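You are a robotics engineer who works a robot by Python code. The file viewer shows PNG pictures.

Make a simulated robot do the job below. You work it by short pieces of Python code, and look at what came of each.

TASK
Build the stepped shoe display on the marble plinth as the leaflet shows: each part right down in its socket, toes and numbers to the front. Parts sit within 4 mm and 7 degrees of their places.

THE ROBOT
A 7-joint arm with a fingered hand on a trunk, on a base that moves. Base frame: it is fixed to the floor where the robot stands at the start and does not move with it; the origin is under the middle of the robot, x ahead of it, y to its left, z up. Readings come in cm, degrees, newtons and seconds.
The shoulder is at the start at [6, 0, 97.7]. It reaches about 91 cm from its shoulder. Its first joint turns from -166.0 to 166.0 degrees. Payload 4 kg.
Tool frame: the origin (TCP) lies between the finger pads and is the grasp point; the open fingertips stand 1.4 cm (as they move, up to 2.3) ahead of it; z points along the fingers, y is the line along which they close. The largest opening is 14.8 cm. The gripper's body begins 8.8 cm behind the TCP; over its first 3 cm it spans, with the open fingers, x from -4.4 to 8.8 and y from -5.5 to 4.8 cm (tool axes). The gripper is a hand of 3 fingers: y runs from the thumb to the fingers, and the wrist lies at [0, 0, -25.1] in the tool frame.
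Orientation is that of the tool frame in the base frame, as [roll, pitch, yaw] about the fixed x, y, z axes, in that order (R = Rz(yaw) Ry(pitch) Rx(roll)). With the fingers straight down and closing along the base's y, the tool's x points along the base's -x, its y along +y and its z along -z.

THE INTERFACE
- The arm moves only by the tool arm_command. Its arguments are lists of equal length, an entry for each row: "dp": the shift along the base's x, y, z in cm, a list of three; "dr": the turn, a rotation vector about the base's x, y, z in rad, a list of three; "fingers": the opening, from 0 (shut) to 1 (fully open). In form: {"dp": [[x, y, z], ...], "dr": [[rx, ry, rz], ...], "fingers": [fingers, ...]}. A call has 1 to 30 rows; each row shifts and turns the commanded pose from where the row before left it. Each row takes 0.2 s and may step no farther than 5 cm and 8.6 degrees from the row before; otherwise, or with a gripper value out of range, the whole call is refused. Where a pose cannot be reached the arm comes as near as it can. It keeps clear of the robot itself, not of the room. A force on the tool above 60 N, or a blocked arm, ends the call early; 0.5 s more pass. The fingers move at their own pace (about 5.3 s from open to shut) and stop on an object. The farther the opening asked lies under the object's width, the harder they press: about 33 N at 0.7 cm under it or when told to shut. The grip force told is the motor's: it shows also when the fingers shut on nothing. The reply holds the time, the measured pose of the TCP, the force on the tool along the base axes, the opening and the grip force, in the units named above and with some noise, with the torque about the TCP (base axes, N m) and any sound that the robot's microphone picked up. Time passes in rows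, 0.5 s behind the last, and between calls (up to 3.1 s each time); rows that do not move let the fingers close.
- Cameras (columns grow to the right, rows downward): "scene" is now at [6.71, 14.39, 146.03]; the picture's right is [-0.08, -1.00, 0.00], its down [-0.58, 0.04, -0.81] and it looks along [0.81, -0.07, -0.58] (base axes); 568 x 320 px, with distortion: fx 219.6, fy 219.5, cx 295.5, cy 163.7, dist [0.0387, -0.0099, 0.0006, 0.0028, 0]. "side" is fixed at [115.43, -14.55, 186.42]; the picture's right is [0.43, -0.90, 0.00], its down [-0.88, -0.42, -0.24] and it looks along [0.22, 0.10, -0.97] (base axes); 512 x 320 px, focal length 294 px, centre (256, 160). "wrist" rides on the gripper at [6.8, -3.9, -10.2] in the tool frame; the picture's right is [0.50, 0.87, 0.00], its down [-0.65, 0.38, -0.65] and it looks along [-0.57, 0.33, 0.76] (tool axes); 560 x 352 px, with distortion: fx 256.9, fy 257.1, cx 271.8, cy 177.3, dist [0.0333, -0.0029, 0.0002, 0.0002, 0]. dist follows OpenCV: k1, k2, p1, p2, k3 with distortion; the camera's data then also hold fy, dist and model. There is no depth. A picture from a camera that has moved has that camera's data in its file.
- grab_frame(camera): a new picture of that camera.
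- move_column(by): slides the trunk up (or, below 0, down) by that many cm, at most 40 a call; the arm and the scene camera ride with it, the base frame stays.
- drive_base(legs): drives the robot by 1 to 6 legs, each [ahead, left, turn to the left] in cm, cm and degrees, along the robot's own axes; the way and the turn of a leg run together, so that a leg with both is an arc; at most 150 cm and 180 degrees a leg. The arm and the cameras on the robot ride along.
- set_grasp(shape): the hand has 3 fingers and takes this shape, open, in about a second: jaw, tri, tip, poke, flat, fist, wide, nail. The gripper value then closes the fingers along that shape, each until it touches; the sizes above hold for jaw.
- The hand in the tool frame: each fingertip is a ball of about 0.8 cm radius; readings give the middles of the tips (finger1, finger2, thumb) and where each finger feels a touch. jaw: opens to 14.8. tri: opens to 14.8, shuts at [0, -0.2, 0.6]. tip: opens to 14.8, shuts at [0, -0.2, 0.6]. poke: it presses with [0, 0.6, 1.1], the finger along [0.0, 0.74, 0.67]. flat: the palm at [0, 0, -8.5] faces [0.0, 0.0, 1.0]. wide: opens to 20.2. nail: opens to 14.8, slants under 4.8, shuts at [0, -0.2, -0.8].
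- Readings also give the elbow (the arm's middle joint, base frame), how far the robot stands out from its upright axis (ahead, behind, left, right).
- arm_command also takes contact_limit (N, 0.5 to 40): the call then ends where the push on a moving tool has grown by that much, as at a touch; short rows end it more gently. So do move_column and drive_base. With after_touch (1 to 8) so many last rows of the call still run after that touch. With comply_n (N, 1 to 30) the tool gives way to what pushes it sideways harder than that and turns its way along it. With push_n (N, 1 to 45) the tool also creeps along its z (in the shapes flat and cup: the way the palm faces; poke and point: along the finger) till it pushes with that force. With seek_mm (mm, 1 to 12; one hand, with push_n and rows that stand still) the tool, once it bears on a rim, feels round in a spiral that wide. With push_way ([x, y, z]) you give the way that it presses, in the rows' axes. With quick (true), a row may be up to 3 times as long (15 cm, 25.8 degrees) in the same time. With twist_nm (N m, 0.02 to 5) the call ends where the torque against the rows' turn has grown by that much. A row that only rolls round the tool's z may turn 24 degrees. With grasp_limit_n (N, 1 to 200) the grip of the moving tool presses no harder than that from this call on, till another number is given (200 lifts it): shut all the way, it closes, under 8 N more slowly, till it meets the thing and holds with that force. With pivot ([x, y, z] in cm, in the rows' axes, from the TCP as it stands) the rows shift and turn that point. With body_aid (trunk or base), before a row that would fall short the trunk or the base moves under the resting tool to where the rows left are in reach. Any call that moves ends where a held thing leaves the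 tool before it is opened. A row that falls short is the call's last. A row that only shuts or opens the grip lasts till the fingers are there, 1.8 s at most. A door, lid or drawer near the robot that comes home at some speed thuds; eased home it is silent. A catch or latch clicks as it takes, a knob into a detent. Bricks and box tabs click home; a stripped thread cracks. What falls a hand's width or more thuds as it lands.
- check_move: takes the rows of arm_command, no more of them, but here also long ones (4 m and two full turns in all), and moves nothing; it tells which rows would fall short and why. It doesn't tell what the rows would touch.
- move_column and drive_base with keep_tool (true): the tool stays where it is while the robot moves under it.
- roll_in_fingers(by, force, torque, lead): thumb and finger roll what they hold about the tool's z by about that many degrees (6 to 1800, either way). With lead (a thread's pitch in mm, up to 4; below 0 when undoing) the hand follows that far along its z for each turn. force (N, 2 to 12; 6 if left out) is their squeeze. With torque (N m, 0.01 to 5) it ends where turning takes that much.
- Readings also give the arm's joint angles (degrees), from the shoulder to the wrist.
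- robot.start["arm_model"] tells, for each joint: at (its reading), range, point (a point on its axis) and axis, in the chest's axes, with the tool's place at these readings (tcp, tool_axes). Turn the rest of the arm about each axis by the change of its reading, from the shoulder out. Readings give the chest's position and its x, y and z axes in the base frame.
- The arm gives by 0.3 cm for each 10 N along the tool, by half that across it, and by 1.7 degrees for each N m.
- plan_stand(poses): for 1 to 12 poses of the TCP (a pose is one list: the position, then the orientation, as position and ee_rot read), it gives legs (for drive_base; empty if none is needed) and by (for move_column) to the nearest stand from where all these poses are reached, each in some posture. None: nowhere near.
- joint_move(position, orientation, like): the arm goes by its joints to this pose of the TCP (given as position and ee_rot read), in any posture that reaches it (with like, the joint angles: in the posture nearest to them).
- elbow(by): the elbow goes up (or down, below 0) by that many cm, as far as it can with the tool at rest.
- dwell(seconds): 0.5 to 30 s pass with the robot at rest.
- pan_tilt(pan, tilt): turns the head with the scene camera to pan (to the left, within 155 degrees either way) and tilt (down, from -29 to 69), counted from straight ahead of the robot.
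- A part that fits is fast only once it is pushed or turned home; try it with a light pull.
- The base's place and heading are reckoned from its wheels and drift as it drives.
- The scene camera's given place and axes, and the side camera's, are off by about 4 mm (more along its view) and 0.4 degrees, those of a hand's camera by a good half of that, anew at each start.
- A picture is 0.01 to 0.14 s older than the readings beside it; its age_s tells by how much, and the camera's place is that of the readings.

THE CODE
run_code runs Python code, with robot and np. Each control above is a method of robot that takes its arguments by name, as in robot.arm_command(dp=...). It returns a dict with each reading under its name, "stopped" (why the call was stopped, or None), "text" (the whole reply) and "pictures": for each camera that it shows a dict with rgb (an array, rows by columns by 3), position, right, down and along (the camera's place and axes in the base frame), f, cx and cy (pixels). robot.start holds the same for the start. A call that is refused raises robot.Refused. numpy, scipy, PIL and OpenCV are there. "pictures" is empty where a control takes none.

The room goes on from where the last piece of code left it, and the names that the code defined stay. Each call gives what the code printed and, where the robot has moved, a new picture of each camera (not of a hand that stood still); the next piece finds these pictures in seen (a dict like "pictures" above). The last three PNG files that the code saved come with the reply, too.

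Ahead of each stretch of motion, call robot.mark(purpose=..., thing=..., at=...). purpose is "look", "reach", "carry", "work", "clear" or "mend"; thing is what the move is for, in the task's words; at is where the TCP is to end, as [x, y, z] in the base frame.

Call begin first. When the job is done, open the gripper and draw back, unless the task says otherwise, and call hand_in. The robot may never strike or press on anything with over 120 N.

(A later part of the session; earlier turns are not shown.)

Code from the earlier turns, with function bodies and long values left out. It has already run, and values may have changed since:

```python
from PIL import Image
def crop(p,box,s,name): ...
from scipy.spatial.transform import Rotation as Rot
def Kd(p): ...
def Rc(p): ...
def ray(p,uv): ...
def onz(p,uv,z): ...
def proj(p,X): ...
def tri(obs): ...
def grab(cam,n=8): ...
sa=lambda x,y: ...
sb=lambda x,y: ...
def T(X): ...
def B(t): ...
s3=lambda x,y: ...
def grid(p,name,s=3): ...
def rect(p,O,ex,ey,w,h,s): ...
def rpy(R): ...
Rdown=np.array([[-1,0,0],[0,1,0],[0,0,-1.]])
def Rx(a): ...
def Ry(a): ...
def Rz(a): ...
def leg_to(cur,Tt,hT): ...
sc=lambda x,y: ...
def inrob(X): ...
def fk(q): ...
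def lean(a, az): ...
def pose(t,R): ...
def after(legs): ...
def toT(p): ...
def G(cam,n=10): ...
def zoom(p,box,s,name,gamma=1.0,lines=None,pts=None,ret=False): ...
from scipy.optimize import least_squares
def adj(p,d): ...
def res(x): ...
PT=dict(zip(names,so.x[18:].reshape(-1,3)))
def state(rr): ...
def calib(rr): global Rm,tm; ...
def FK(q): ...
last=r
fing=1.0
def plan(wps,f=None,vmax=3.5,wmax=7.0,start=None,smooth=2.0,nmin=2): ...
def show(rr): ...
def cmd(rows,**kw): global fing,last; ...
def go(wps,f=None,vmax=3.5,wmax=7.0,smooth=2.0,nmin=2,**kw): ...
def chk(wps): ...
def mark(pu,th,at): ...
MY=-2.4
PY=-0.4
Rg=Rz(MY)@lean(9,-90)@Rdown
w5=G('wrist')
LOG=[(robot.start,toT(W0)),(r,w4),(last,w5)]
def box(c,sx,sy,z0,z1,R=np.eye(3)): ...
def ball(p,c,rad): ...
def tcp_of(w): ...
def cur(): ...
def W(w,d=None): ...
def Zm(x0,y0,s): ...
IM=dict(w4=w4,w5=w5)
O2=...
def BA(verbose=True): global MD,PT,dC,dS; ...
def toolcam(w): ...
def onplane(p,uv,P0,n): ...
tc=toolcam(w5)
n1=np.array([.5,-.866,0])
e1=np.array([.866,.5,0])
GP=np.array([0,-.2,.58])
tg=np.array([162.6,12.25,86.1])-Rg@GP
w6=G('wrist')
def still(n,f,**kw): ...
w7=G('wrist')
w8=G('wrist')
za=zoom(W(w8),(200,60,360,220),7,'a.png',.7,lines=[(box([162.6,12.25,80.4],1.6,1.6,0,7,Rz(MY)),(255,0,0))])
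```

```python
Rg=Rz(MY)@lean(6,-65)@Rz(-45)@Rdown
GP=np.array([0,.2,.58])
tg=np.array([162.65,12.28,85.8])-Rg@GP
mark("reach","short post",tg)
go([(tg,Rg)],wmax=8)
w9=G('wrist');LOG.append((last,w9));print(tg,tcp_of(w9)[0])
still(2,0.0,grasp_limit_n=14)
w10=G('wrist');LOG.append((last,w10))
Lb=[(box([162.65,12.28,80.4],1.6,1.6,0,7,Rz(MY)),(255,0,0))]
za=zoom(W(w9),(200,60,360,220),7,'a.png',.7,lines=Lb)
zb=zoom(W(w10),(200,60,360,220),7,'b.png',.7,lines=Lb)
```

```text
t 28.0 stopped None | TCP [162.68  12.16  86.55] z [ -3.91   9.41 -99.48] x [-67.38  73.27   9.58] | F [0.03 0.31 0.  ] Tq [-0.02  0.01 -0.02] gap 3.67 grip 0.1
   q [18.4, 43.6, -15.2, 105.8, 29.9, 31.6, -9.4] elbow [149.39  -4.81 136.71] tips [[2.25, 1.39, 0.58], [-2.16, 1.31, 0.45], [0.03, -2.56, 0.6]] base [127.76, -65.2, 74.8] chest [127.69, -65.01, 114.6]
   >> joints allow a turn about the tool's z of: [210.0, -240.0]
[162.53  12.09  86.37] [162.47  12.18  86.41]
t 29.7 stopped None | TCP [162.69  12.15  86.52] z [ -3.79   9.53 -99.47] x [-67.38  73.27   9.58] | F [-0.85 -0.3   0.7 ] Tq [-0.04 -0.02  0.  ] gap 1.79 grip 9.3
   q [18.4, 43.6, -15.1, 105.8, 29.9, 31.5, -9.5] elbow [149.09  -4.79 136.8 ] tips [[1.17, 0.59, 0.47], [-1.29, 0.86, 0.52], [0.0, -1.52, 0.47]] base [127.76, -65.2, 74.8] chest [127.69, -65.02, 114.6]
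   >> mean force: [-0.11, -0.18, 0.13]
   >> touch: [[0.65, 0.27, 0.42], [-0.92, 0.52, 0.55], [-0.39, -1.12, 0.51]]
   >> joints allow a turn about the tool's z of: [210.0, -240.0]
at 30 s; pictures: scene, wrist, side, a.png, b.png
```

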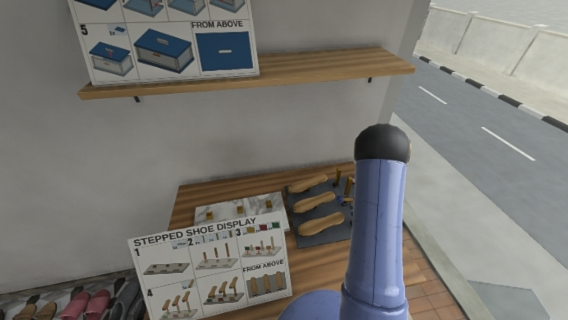

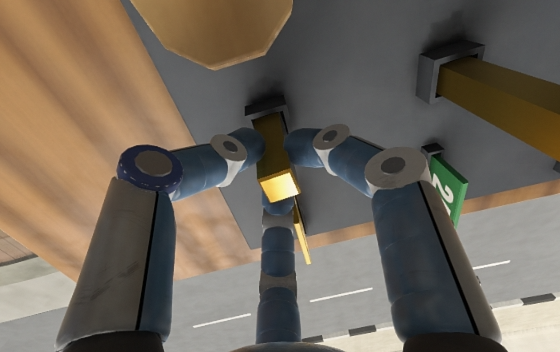

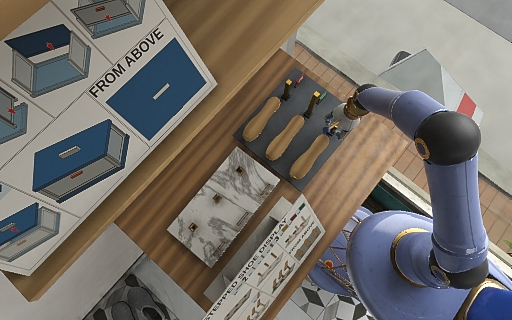

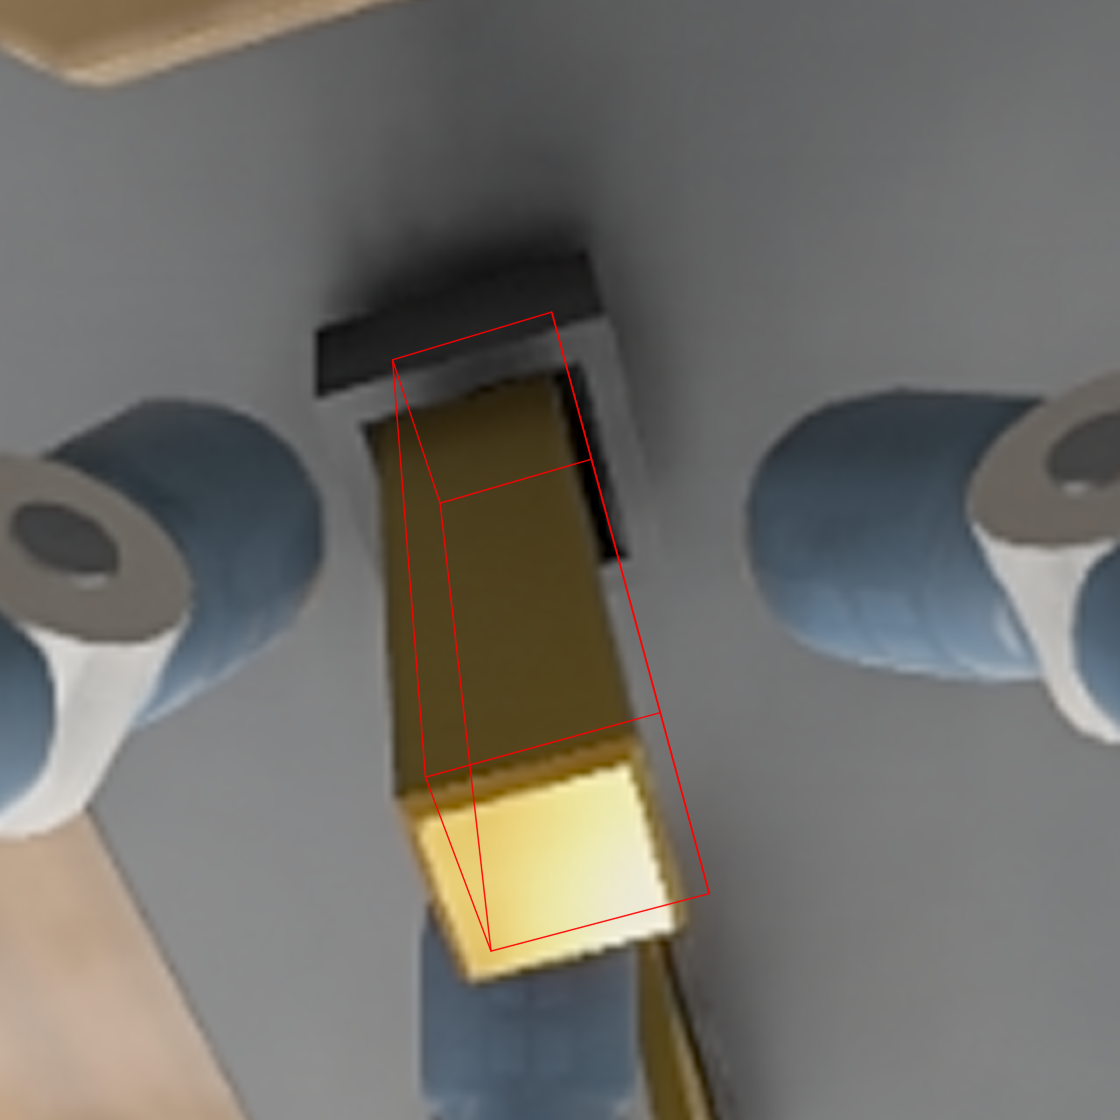

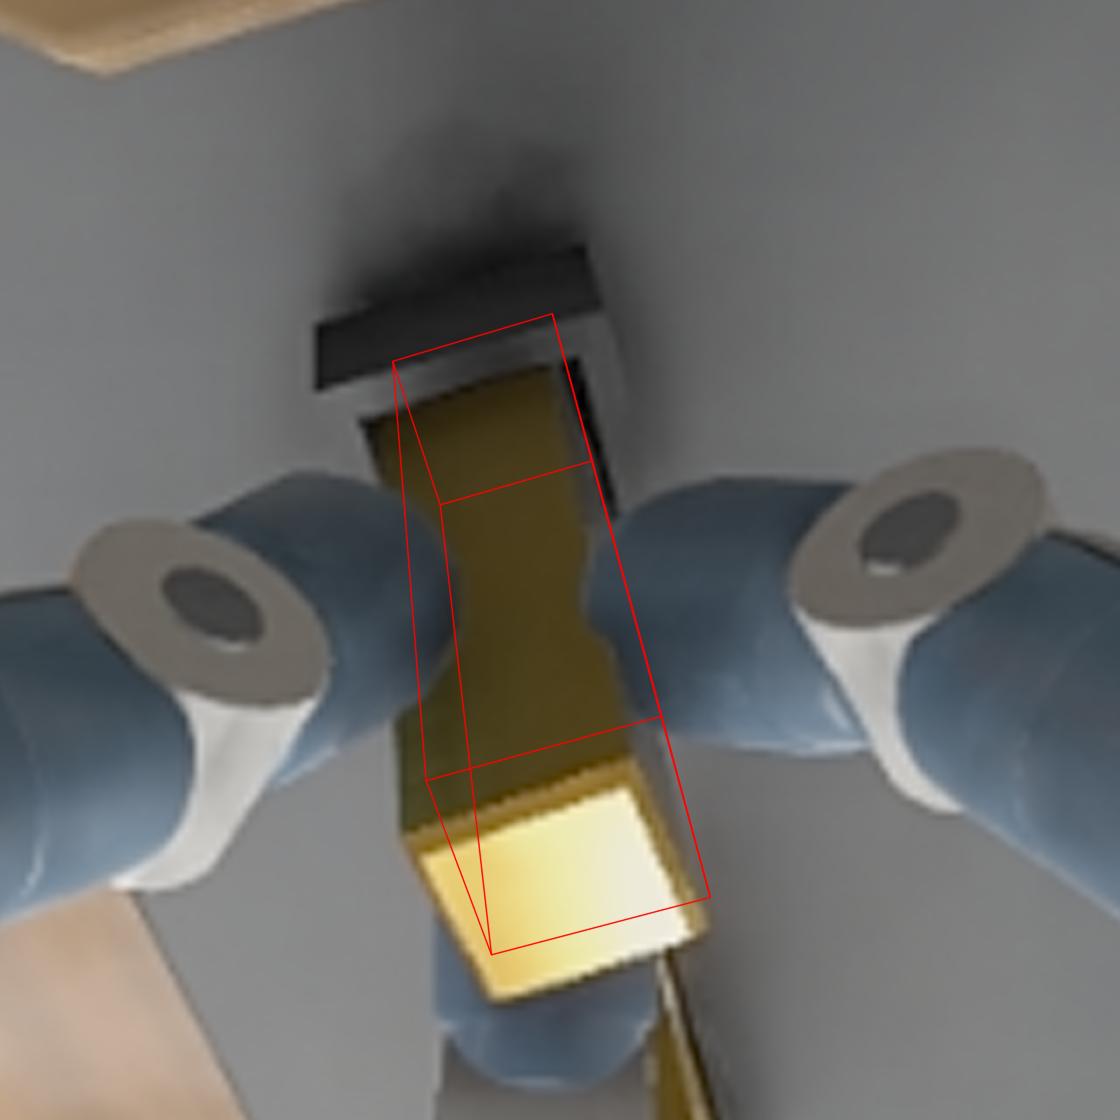

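```python
IM['w9']=w9
for n,uv in [('hS_FLb',(315,328)),('hS_FLt',(315,399))]: O2[n]['w9']=za(*uv)
f7=Zm(200,60,7)
O2['hS_BLt']=dict(w9=za(607,314),w6=f7(659,347));O2['hS_BLi']=dict(w9=za(581,362),w6=f7(609,367));O2['hS_FLi']=dict(w9=za(360,425),w6=f7(411,276))
w11=G('wrist')
mark("carry","short post",[104.2,30.3,87.8])
p,R=cur();go([(p+[0,0,.8],None)],vmax=1)
w12=G('wrist')
Image.fromarray(np.hstack([zoom(w,(230,80,330,220),5,None,.7,ret=True) for w in (w10,w11,w12)])).save('a.png')
```

```text
t 30.8 stopped None | TCP [162.49  12.2   87.19] z [ -3.79   9.53 -99.47] x [-67.38  73.27   9.58] | F [ 0.81 -0.84 -1.2 ] Tq [ 0.    0.   -0.02] gap 1.63 grip 9.4
   q [18.1, 42.6, -15.6, 106.0, 29.4, 32.3, -9.1] elbow [148.77  -5.41 137.04] tips [[1.1, 0.6, 0.5], [-1.32, 0.8, 0.5], [0.05, -1.59, 0.52]] base [127.76, -65.2, 74.8] chest [127.69, -65.02, 114.6]
   >> touch: [[0.7, 0.22, 0.48], [-0.98, 0.4, 0.5], [-0.26, -1.17, 0.59]]
   >> joints allow a turn about the tool's z of: [210.0, -240.0]
at 31 s; pictures: scene, wrist, side, a.png
```

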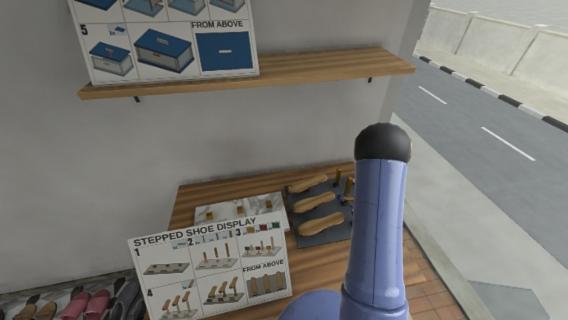

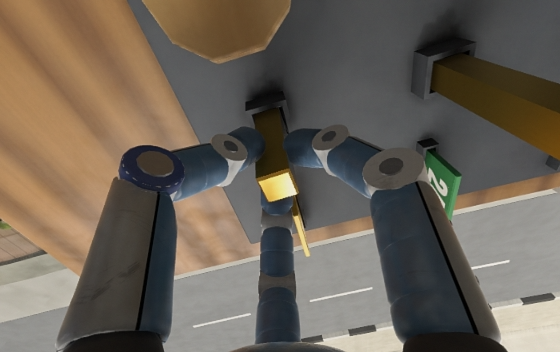

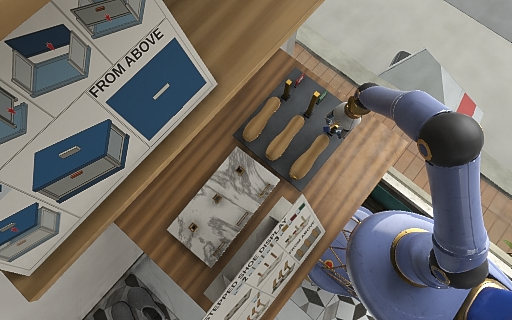

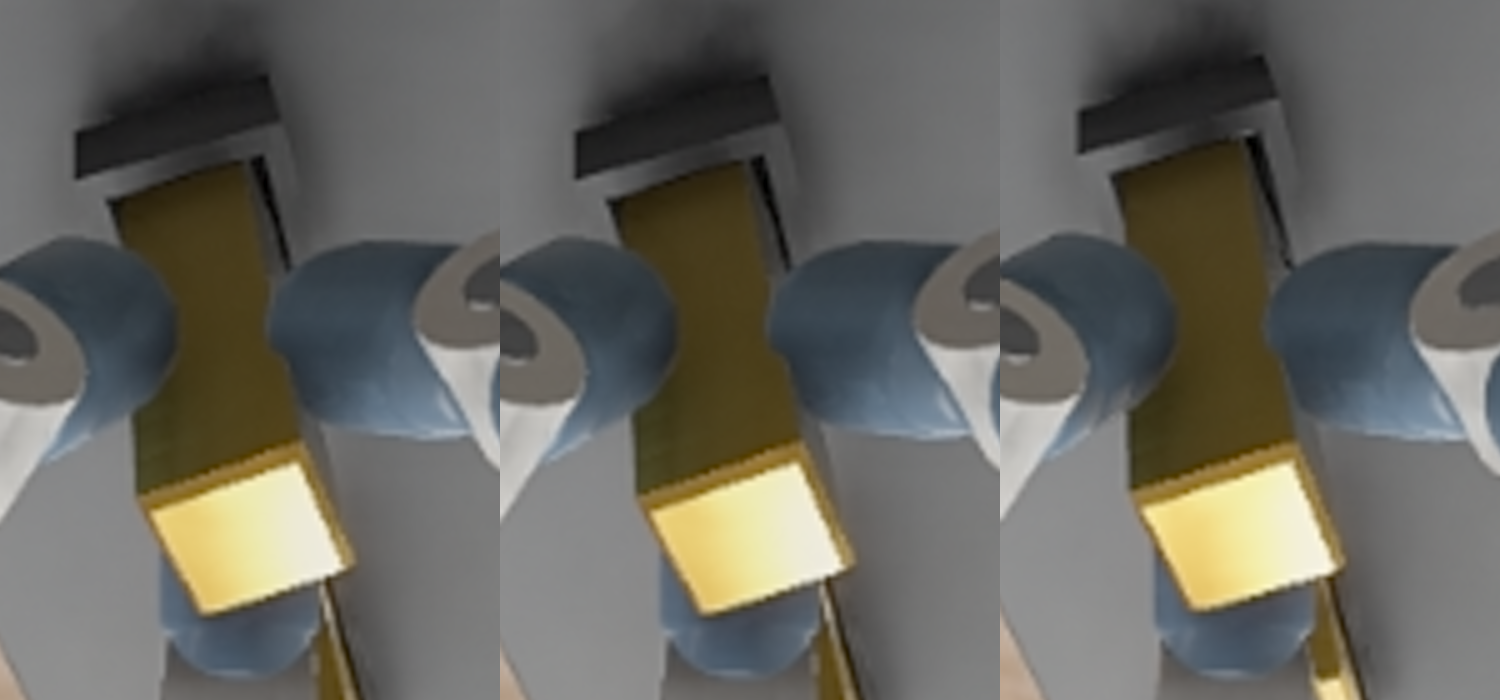

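```python
p,R=cur()
go([([p[0],p[1],96.5],None),([152,16,97],None),([134,28.5,95.5],None),([117,30.2,94],None)],vmax=2.5,smooth=1.5)
w13=G('wrist');LOG.append((last,w13));print(tcp_of(w13)[0])
za=zoom(w13,(200,20,360,220),6,'a.png',.8)
```

```text
t 36.5 stopped None | TCP [117.05  30.23  94.08] z [ -3.79   9.53 -99.47] x [-67.38  73.27   9.58] | F [-0.69 -0.57 -0.2 ] Tq [ 0.05 -0.02  0.01] gap 1.69 grip 10.0
   q [-32.7, 57.3, -20.4, 61.3, 20.3, 58.5, 57.5] elbow [124.91  -1.93 130.06] tips [[1.13, 0.7, 0.51], [-1.4, 0.78, 0.55], [0.05, -1.59, 0.52]] base [127.76, -65.2, 74.8] chest [127.68, -65.01, 114.62]
   >> touch: [[0.72, 0.38, 0.51], [-1.01, 0.39, 0.49], [-0.25, -1.1, 0.5]]
   >> joints allow a turn about the tool's z of: [130.0, -260.0]
[116.93  30.15  93.96]
at 36 s; pictures: scene, wrist, side, a.png
```

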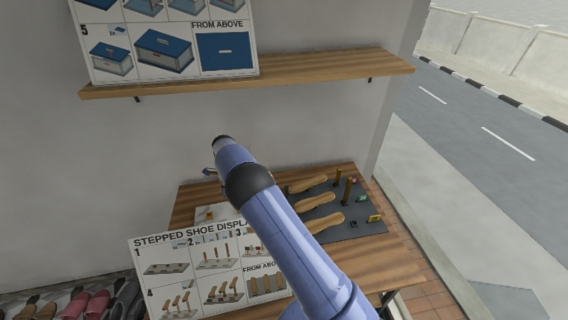

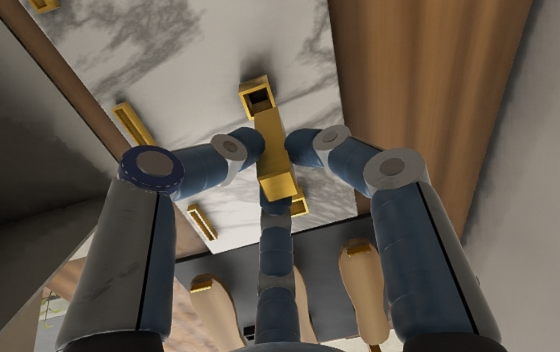

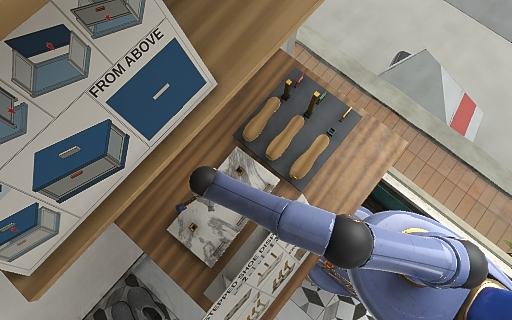

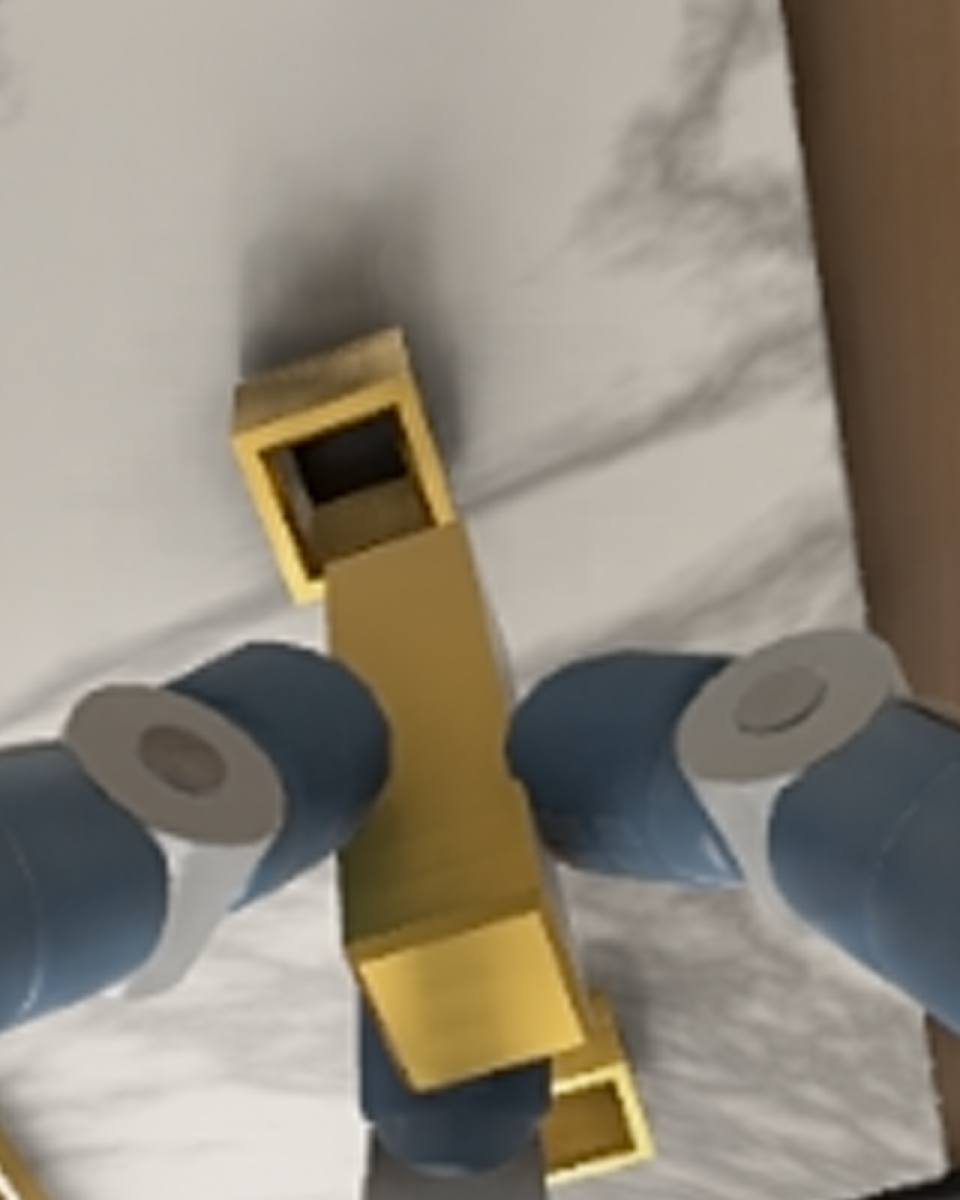

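```python
IM['w13']=w13
f13=za
O2['k2']['w13']=f13(352,490)
O2['plFR']['w13']=(215.3,254.5);O2['plBR']['w13']=(358,215)
BA(False)
for n in ['S','S_FL','S_BL','S_BR','S_FR','hS_FLb','hS_FLt','hS_BLt','hS_BLi','hS_FLi','hS_FRi','L','M','k1','k2','k3','plFR','plBR','plBL']: print(n,PT[n])
def fitpose(cam,mp,uv,c0,R0,sig=(1,1,.15),sr=(5,5,20),spx=.3):
    mp=np.array(mp,float);uv=np.array(uv,float)
    def res(x):
        Rr=Rot.from_rotvec(np.radians(x[3:])).as_matrix()@R0
        return np.r_[((proj(cam,c0+x[:3]+mp@Rr.T)-uv)/spx).ravel(),x[:3]/sig,x[3:]/sr]
    so=least_squares(res,np.zeros(6));x=so.x
    Rr=Rot.from_rotvec(np.radians(x[3:])).as_matrix()@R0
    print('fit',c0+x[:3],'rpy',np.array(rpy(Rr)),'res',so.fun[:-6]*spx,'sd',np.sqrt(np.diag(np.linalg.inv(so.jac.T@so.jac))))
    return c0+x[:3],Rr
def postpts(L): return dict(bFL=(-.8,-.8,.1),bBL=(-.8,.8,.1),oFL=(-.8,-.8,L-.1),oBL=(-.8,.8,L-.1),oBR=(.8,.8,L-.1),oFR=(.8,-.8,L-.1),iFL=(-.7,-.7,L),iBL=(-.7,.7,L),iBR=(.7,.7,L),iFR=(.7,-.7,L))
pp=postpts(7)
ob=dict(oFL=(395,796),oBL=(640,733),iFL=(415,823),iBL=(629,762),iBR=(675,926),iFR=(472,977))
c9,R9=fitpose(W(w9),[pp[k] for k in ob],[f7(*v) for v in ob.values()],np.array([162.65,12.28,80.4]),Rz(MY),sig=(1,1,1),sr=(.2,.2,20))
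ob=dict(bFL=(326,567),bBL=(459,519),oFL=(345,944),oBL=(543,886),iFL=(358,963),iBL=(532,910),iBR=(584,1046),iFR=(415,1091))
p,R=tcp_of(w13)
c,Rp=fitpose(W(w13),[pp[k] for k in ob],[f13(*v) for v in ob.values()],p+c9-tcp_of(w9)[0],Rz(MY))
print(c-p)
for z in (83.5,83.8,84.1):
    Q=np.array([onz(W(w13),f13(*v),z) for v in [(230,436),(411,372),(297,606),(257,452),(400,402)]]);print(z,Q[:,:2].ravel(),np.linalg.norm(Q[0]-Q[1]),np.linalg.norm(Q[0]-Q[2]),np.linalg.norm(Q[3]-Q[4]))
zb=zoom(W(w13),(225,65,325,225),8,'a.png',.8,lines=[(box(c,1.6,1.6,.1,6.9,Rp),(255,0,0))])
```

```text
37.03806068357743 [[-0.25 -0.06 -0.16  0.12 -0.01  0.33]
 [ 0.24  0.19 -0.13  0.03 -0.23 -0.12]
 [ 0.19  0.28 -0.55 -0.36  0.18 -0.76]
 [ 0.01  0.    0.    0.   -0.01 -0.  ]
 [-0.03  0.02 -0.01  0.01  0.01  0.01]
 [ 0.02 -0.03  0.   -0.   -0.   -0.01]
 [-0.    0.    0.    0.    0.   -0.  ]
 [-0.   -0.   -0.    0.    0.   -0.01]]
S [162.59  12.22  87.56]
S_FL [161.73  11.46  87.62]
S_BL [161.78  13.04  87.7 ]
S_BR [163.39  12.96  87.8 ]
S_FR [163.32  11.34  87.68]
hS_FLb [161.12  10.96  80.84]
hS_FLt [161.13  10.95  82.39]
hS_BLt [161.28  13.56  82.38]
hS_BLi [161.6   13.23  82.41]
hS_FLi [161.49  11.24  82.46]
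hS_FRi [163.49  11.22  82.33]
L [163.06  23.18  97.64]
M [163.68  34.28  92.46]
k1 [104.6   29.97  84.16]
k2 [117.06  29.53  84.33]
k3 [129.66  29.63  84.2 ]
plFR [136.07  16.51  82.25]
plBR [136.06  36.36  82.29]
plBL [98.18 36.81 82.21]
fit [162.38  12.09  81.1 ] rpy [-0.01 -0.02 -3.19] res [-0.18  0.63  0.03  0.34 -0.13 -0.71  0.18 -0.11 -0.04 -0.09  0.14 -0.07] sd [0.05 0.03 0.06 0.2  0.2  0.36]
fit [116.99  30.11  88.52] rpy [ 0.72  0.84 -0.04] res [-0.43 -0.03  0.56  0.21 -0.79  0.71  0.19  0.21 -0.06 -0.08  0.74 -0.11 -0.24 -0.67  0.04 -0.24] sd [0.02 0.02 0.05 0.13 0.19 0.36]
[ 0.06 -0.04 -5.44]
83.5 [116.1   28.13 116.11  30.73 118.73  28.1  116.43  28.39 116.43  30.47] 2.6061332500202745 2.6254211989084024 2.076174997947836
83.8 [116.01  28.17 116.01  30.74 118.6   28.15 116.33  28.43 116.34  30.48] 2.5692769104119138 2.588292086142891 2.0468134099284363
84.1 [115.92  28.22 115.92  30.75 118.47  28.19 116.23  28.47 116.24  30.49] 2.5324205708035494 2.5511629733773793 2.0174518219090367
at 36 s; pictures: a.png
```

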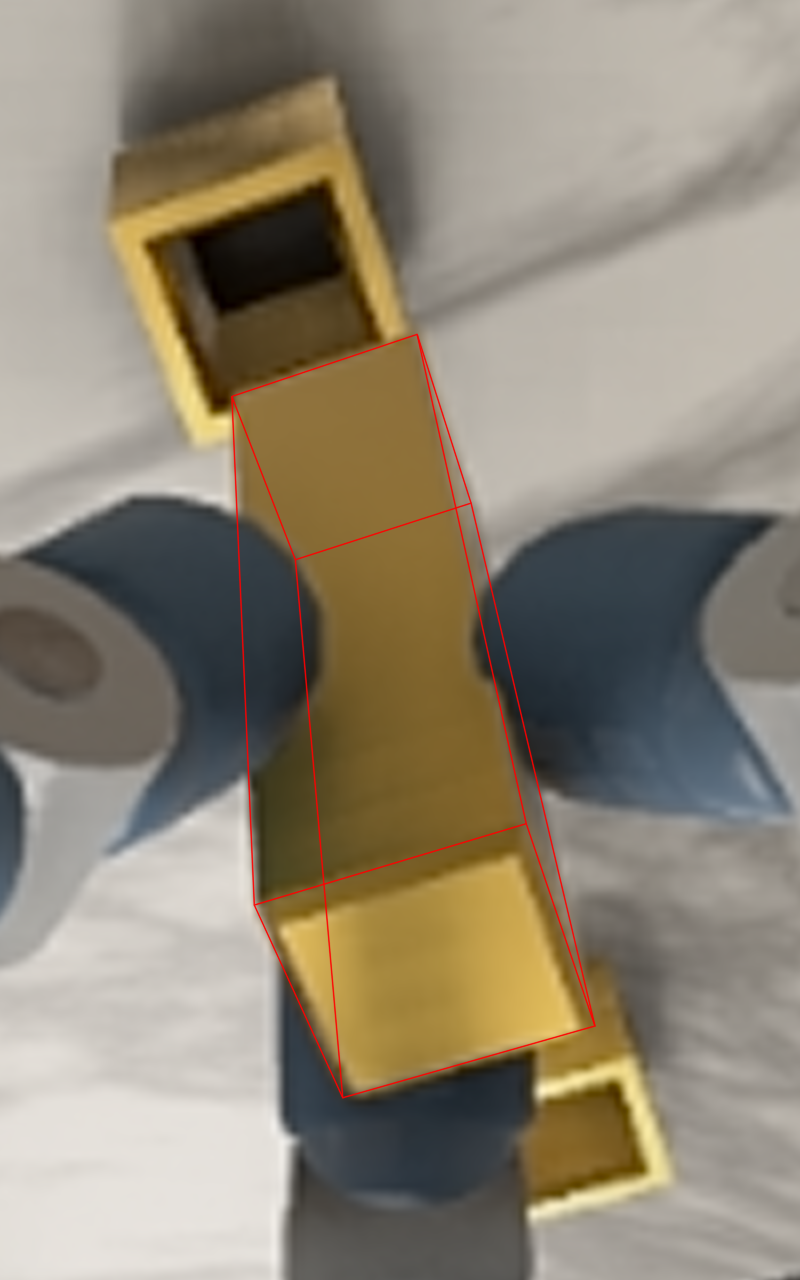

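```python
def hold_from(w,c,Rp):
    p,R=tcp_of(w);return R.T@(c-p),R.T@Rp
def tcp_for(H,c,Rp):
    R=Rp@H[1].T;return np.array(c,float)-R@H[0],R
H=hold_from(w13,c,Rp)
tg,Rt=tcp_for(H,[104.6,29.6,85.8],Rz(PY));print(tg,Rt[:,2])
chk([(tg,Rt),(tg-[0,0,4],Rt)])
go([(tg+[3,0,1],Rt),(tg,Rt)],vmax=2.2,smooth=1.5)
w14=G('wrist');LOG.append((last,w14));print(tcp_of(w14)[0])
za=zoom(w14,(225,75,325,225),8,'a.png',.8)
zb=zoom(w14,(0,0,560,352),3,'b.png',.8)
```

```text
[104.46  29.71  91.23] [-0.02  0.08 -1.  ]
every row is in reach
fingertips at the last pose, as now bent (base frame): [[108.7, 6.8, 87.0], [110.0, 4.7, 86.8], [107.2, 4.7, 86.8]]
t 38.6 stopped None | TCP [104.55  29.65  91.24] z [ -2.54   8.27 -99.62] x [-66.84  73.97   7.85] | F [-0.34 -0.28  0.2 ] Tq [-0.02  0.05  0.01] gap 1.69 grip 9.2
   q [-37.8, 75.8, -20.4, 27.7, 19.4, 73.2, 74.4] elbow [120.85  -0.73 119.55] tips [[1.13, 0.7, 0.51], [-1.4, 0.78, 0.55], [0.05, -1.59, 0.52]] base [127.76, -65.2, 74.8] chest [127.68, -65.02, 114.62]
   >> touch: [[0.67, 0.31, 0.51], [-0.98, 0.4, 0.46], [-0.21, -1.09, 0.51]]
   >> joints allow a turn about the tool's z of: [100.0, -250.0]
[104.52  29.76  91.23]
at 39 s; pictures: scene, wrist, side, a.png, b.png
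```

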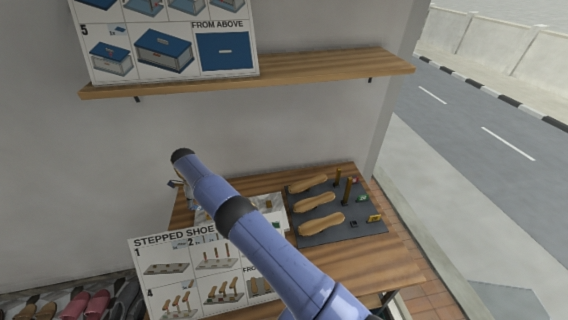

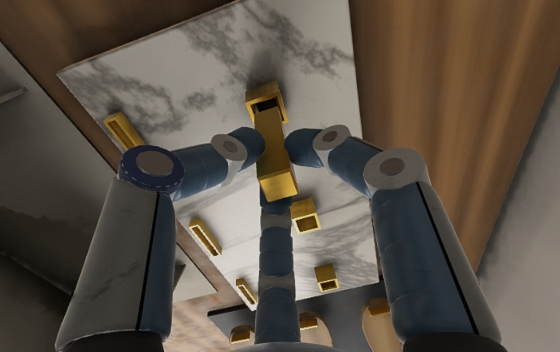

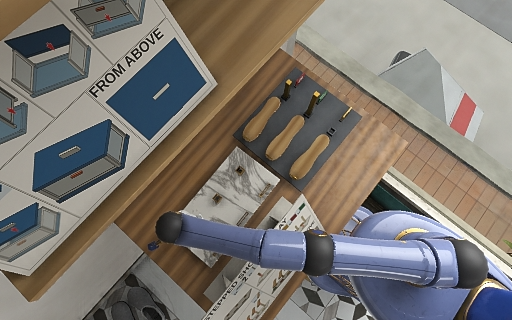

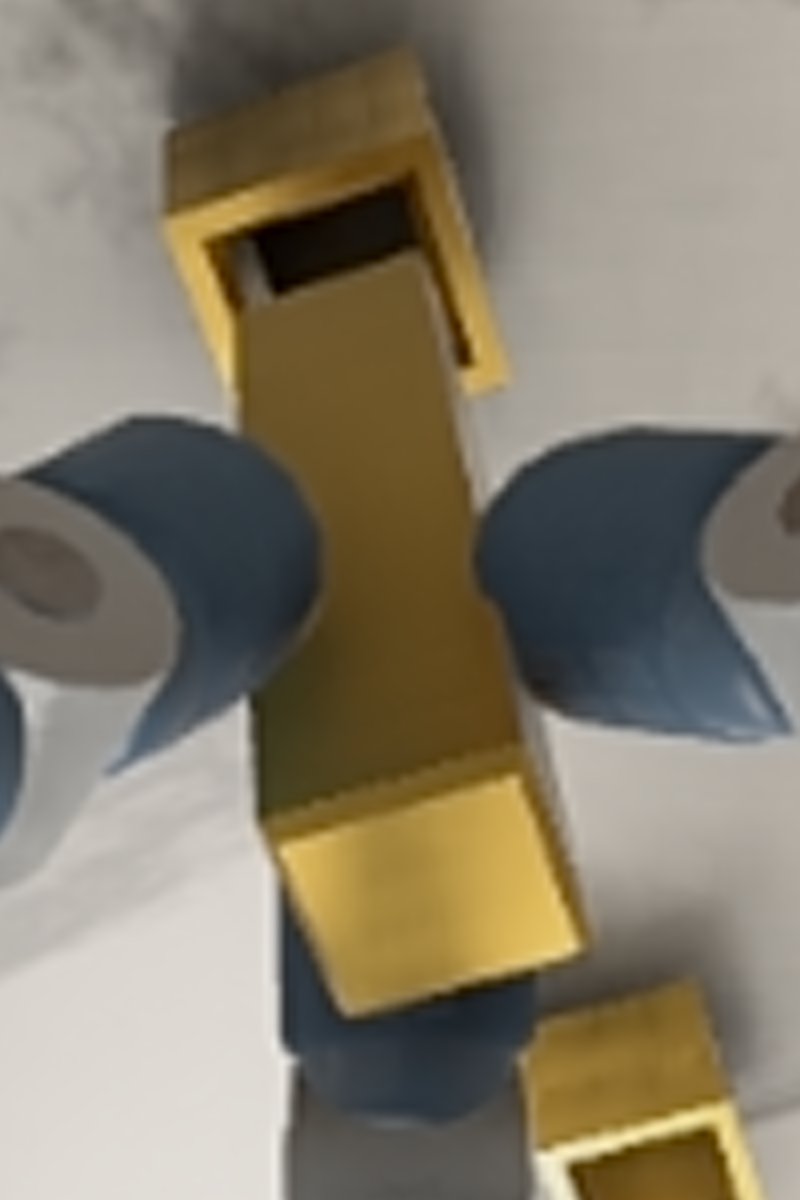

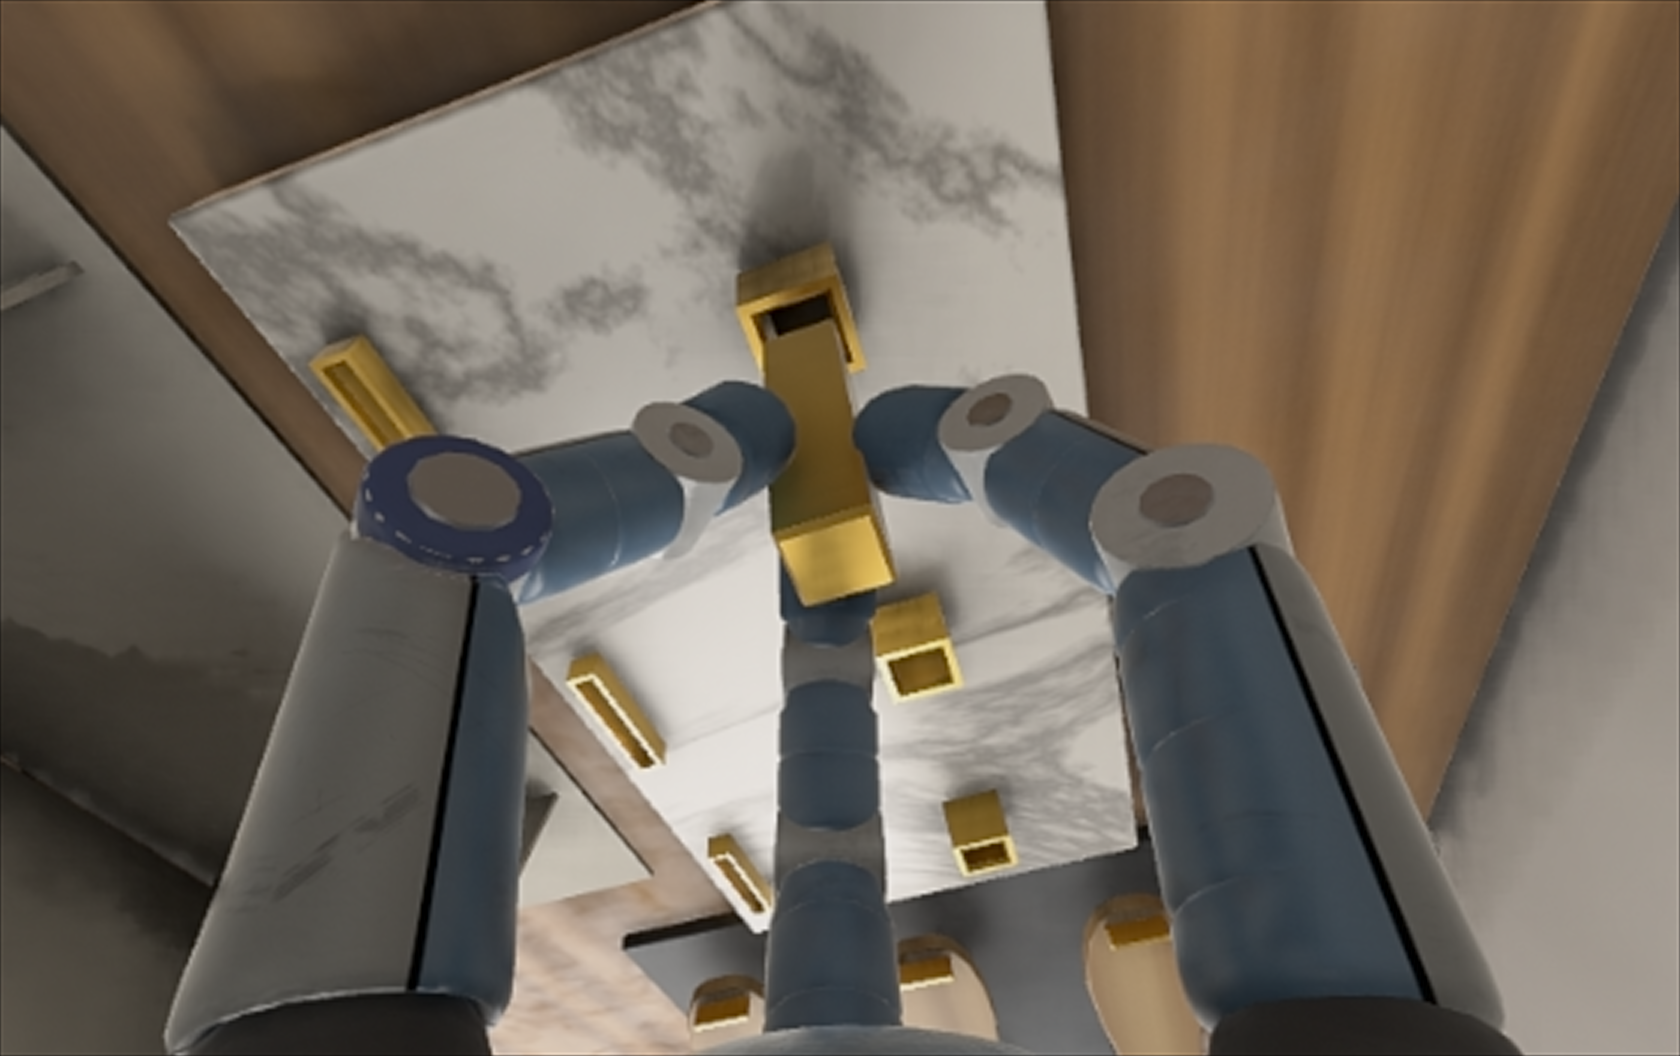

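```python
IM['w14']=w14;f14=za;g14=zb
O2['k2']['w14']=g14(919,669);O2['k3']['w14']=g14(985,855);O2['plBR']['w14']=g14(1139,849)
O2['k2FL']=dict(w13=f13(230,436),w14=f14(535,1153));O2['k2BL']=dict(w13=f13(411,372),w14=f14(731,1098));O2['k2FR']=dict(w13=f13(297,606),w14=g14(892,703))
O2['k2FLb']=dict(w13=f13(234,383),w14=f14(520,1025));O2['k2BLb']=dict(w13=f13(402,326),w14=f14(698,976))
O2['k3BR']=dict(w13=f13(655,1158),w14=g14(1019,865));O2['k3BL']=dict(w13=f13(629,1064),w14=g14(1010,835));O2['k3BLb']=dict(w13=f13(607,990),w14=g14(996,789))
BA(False)
for n in PT:
    if n[0] in 'kp': print(n,PT[n])
ob=dict(bFL=(240,311),bBL=(422,251),oFL=(260,820),oBL=(528,743),iFL=(279,845),iBL=(515,773),iBR=(585,948),iFR=(350,1018))
p,R=tcp_of(w14)
c,Rp=fitpose(W(w14),[pp[k] for k in ob],[f14(*v) for v in ob.values()],p+R@H[0],R@H[1])
for z in (83.8,84.1,84.4):
    Q=np.array([onz(W(w14),f14(*v),z) for v in [(161,217),(430,135),(512,380),(203,242),(414,175),(474,364)]]);print(z,(Q[0]+Q[2])/2,(Q[3]+Q[5])/2,Q[1]-Q[0],Q[2]-Q[1],Q[4]-Q[3])
```

```text
45.80180494942128 [[-0.23 -0.05 -0.11  0.15 -0.02  0.28]
 [ 0.26  0.22 -0.16  0.03 -0.23 -0.11]
 [ 0.3   0.19 -0.7  -0.34  0.2  -0.7 ]
 [ 0.01  0.    0.01  0.   -0.   -0.  ]
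 [-0.04  0.02 -0.01  0.01  0.01  0.01]
 [ 0.02 -0.02  0.   -0.   -0.   -0.01]
 [-0.01 -0.   -0.   -0.    0.   -0.  ]
 [ 0.02 -0.01  0.02  0.   -0.01 -0.02]
 [-0.02  0.   -0.03 -0.    0.02  0.01]]
plFR [136.11  16.51  82.25]
plBR [136.06  36.31  82.41]
plBL [98.26 36.72 82.24]
k3 [129.73  29.38  84.44]
k2 [117.09  29.51  84.42]
k1 [104.69  29.88  84.2 ]
k2FL [115.82  28.29  84.58]
k2BL [115.83  30.76  84.57]
k2FR [118.34  28.23  84.51]
k2FLb [115.85  28.31  82.3 ]
k2BLb [115.88  30.78  82.33]
k3BR [130.73  30.61  84.67]
k3BL [128.4   30.66  84.55]
k3BLb [128.54  30.64  82.28]
fit [104.64  29.72  85.82] rpy [ 0.36  0.14 -0.69] res [-0.27  0.16  0.26 -0.08 -0.61  0.47  0.13 -0.01 -0.08 -0.26  0.45 -0.06 -0.58  0.34  0.7  -0.55] sd [0.02 0.02 0.05 0.13 0.19 0.35]
83.8 [104.95  29.58  83.8 ] [104.98  29.57  83.8 ] [0.12 2.5  0.  ] [2.51 0.04 0.  ] [0.07 1.99 0.  ]
84.1 [104.82  29.61  84.1 ] [104.85  29.6   84.1 ] [0.12 2.46 0.  ] [2.47 0.04 0.  ] [0.07 1.96 0.  ]
84.4 [104.69  29.64  84.4 ] [104.72  29.62  84.4 ] [0.11 2.42 0.  ] [2.43 0.04 0.  ] [0.06 1.93 0.  ]
at 39 s; pictures: none, as the robot has not moved
```

```python
def rows(dps,f=None): return dict(dp=[[float(a) for a in B(d)] for d in dps],dr=[[0,0,0]]*len(dps),fingers=[float(fing if f is None else f)]*len(dps))
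cmd(rows([[.05,-.08,-.45]]+[[0,0,-.4]]*3+[[0,0,-.25]]*9),contact_limit=4)
w15=G('wrist');print(tcp_of(w15)[0])
za=zoom(w15,(225,75,325,225),8,'a.png',.8)
```

```text
t 41.9 stopped stopped in row 13: the force on the tool changed by as much as was asked; the commanded pose now lies on the row's line, as far along as the tool got | TCP [104.66  29.58  87.89] z [ -2.68   8.15 -99.63] x [-66.96  73.85   7.85] | F [0.31 0.89 1.  ] Tq [-0.03 -0.02 -0.03] gap 1.71 grip 13.3
   q [-37.8, 78.7, -19.9, 28.0, 19.5, 70.0, 74.3] elbow [120.68  -0.73 118.11] tips [[1.09, 0.63, 0.48], [-1.23, 0.66, 0.55], [0.05, -1.59, 0.52]] base [127.76, -65.2, 74.8] chest [127.68, -65.02, 114.62]
   >> touch: [[0.68, 0.3, 0.47], [-1.01, 0.4, 0.52], [-0.2, -1.11, 0.46]]
   >> joints allow a turn about the tool's z of: [100.0, -250.0]
   >> stopped in row 13: the force on the tool changed by as much as was asked; the commanded pose now lies on the row's line, as far along as the tool got
[104.53  29.63  87.85]
at 42 s; pictures: scene, wrist, side, a.png
```

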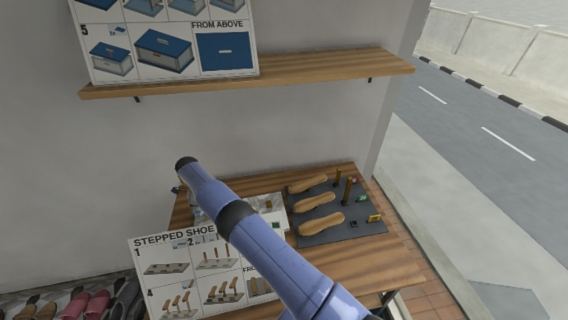

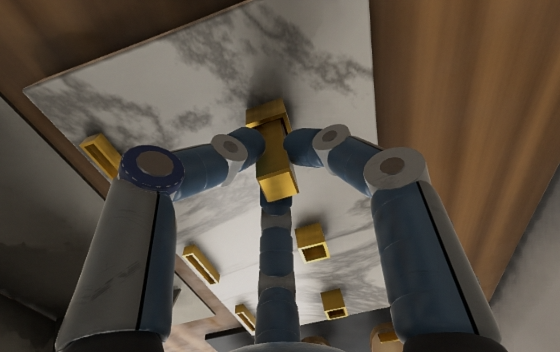

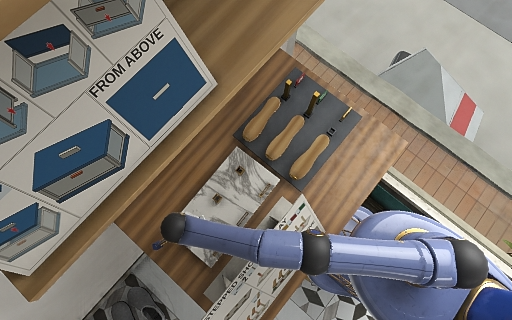

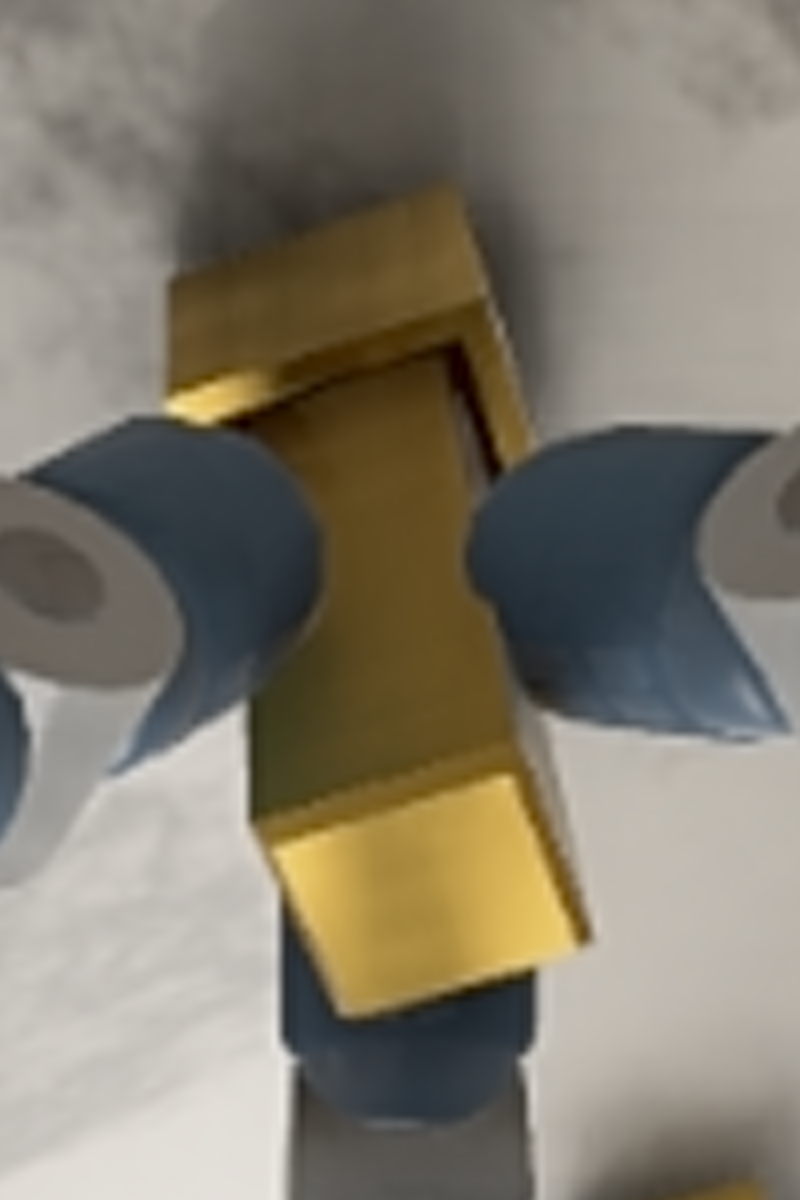

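```python
Rg=Rz(MY)@lean(5,-115)@Rz(-45)@Rdown
GP=np.array([0,.1,.55])
tg=np.array([163.65,34.25,90.3])-Rg@GP
p,R=cur()
chk([(p+[0,0,7],R),([150,31,98],Rg),(tg+[0,0,6],Rg),(tg,Rg),(tg+[0,0,10],Rg)])
mark("clear","short post",p+[0,0,6])
still(1,3.8/14.8)
mark("reach","middle post",tg)
go([(p+[0,0,7],R),([115,29,96.5],R),([150,31.5,98.5],Rg),(tg+[-3,-.5,7.5],Rg),(tg+[0,0,5.2],Rg)],vmax=3.2,smooth=1.5)
w16=G('wrist');print(tcp_of(w16)[0])
za=zoom(W(w16),(215,40,335,190),8,'a.png',.8,lines=[(box([163.65,34.25,80.8],1.6,1.6,0,12,Rz(MY)),(255,0,0))])
```

```text
every row is in reach
fingertips at the last pose, as now bent (base frame): [[167.2, -2.2, 100.5], [168.4, -4.2, 100.4], [165.8, -4.2, 100.2]]
t 43.2 stopped None | TCP [104.68  29.59  87.84] z [ -2.68   8.15 -99.63] x [-66.96  73.85   7.85] | F [-0.61 -0.04 -0.3 ] Tq [-0.03  0.02  0.01] gap 3.66 grip 0.1
   q [-37.8, 78.7, -19.9, 28.1, 19.5, 70.0, 74.3] elbow [120.68  -0.73 118.11] tips [[2.32, 1.28, 0.55], [-2.24, 1.27, 0.6], [-0.07, -2.66, 0.58]] base [127.76, -65.2, 74.8] chest [127.68, -65.01, 114.62]
   >> mean force: [-0.36, 0.18, 0.67]
   >> joints allow a turn about the tool's z of: [100.0, -250.0]
t 48.6 stopped None | TCP [163.73  34.29  96.  ] z [  4.25   7.98 -99.59] x [-68.04  73.22   2.97] | F [ 0.34 -0.13  0.2 ] Tq [ 0.02 -0.01 -0.04] gap 3.71 grip 0.1
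   q [13.9, 70.4, -20.1, 30.4, 18.9, 75.8, 21.3] elbow [149.46   2.41 123.07] tips [[2.34, 1.34, 0.61], [-2.35, 1.33, 0.61], [-0.07, -2.66, 0.58]] base [127.76, -65.2, 74.8] chest [127.59, -65.03, 114.74]
   >> joints allow a turn about the tool's z of: [150.0, -200.0]
[163.53  34.19  96.  ]
at 49 s; pictures: scene, wrist, side, a.png
```

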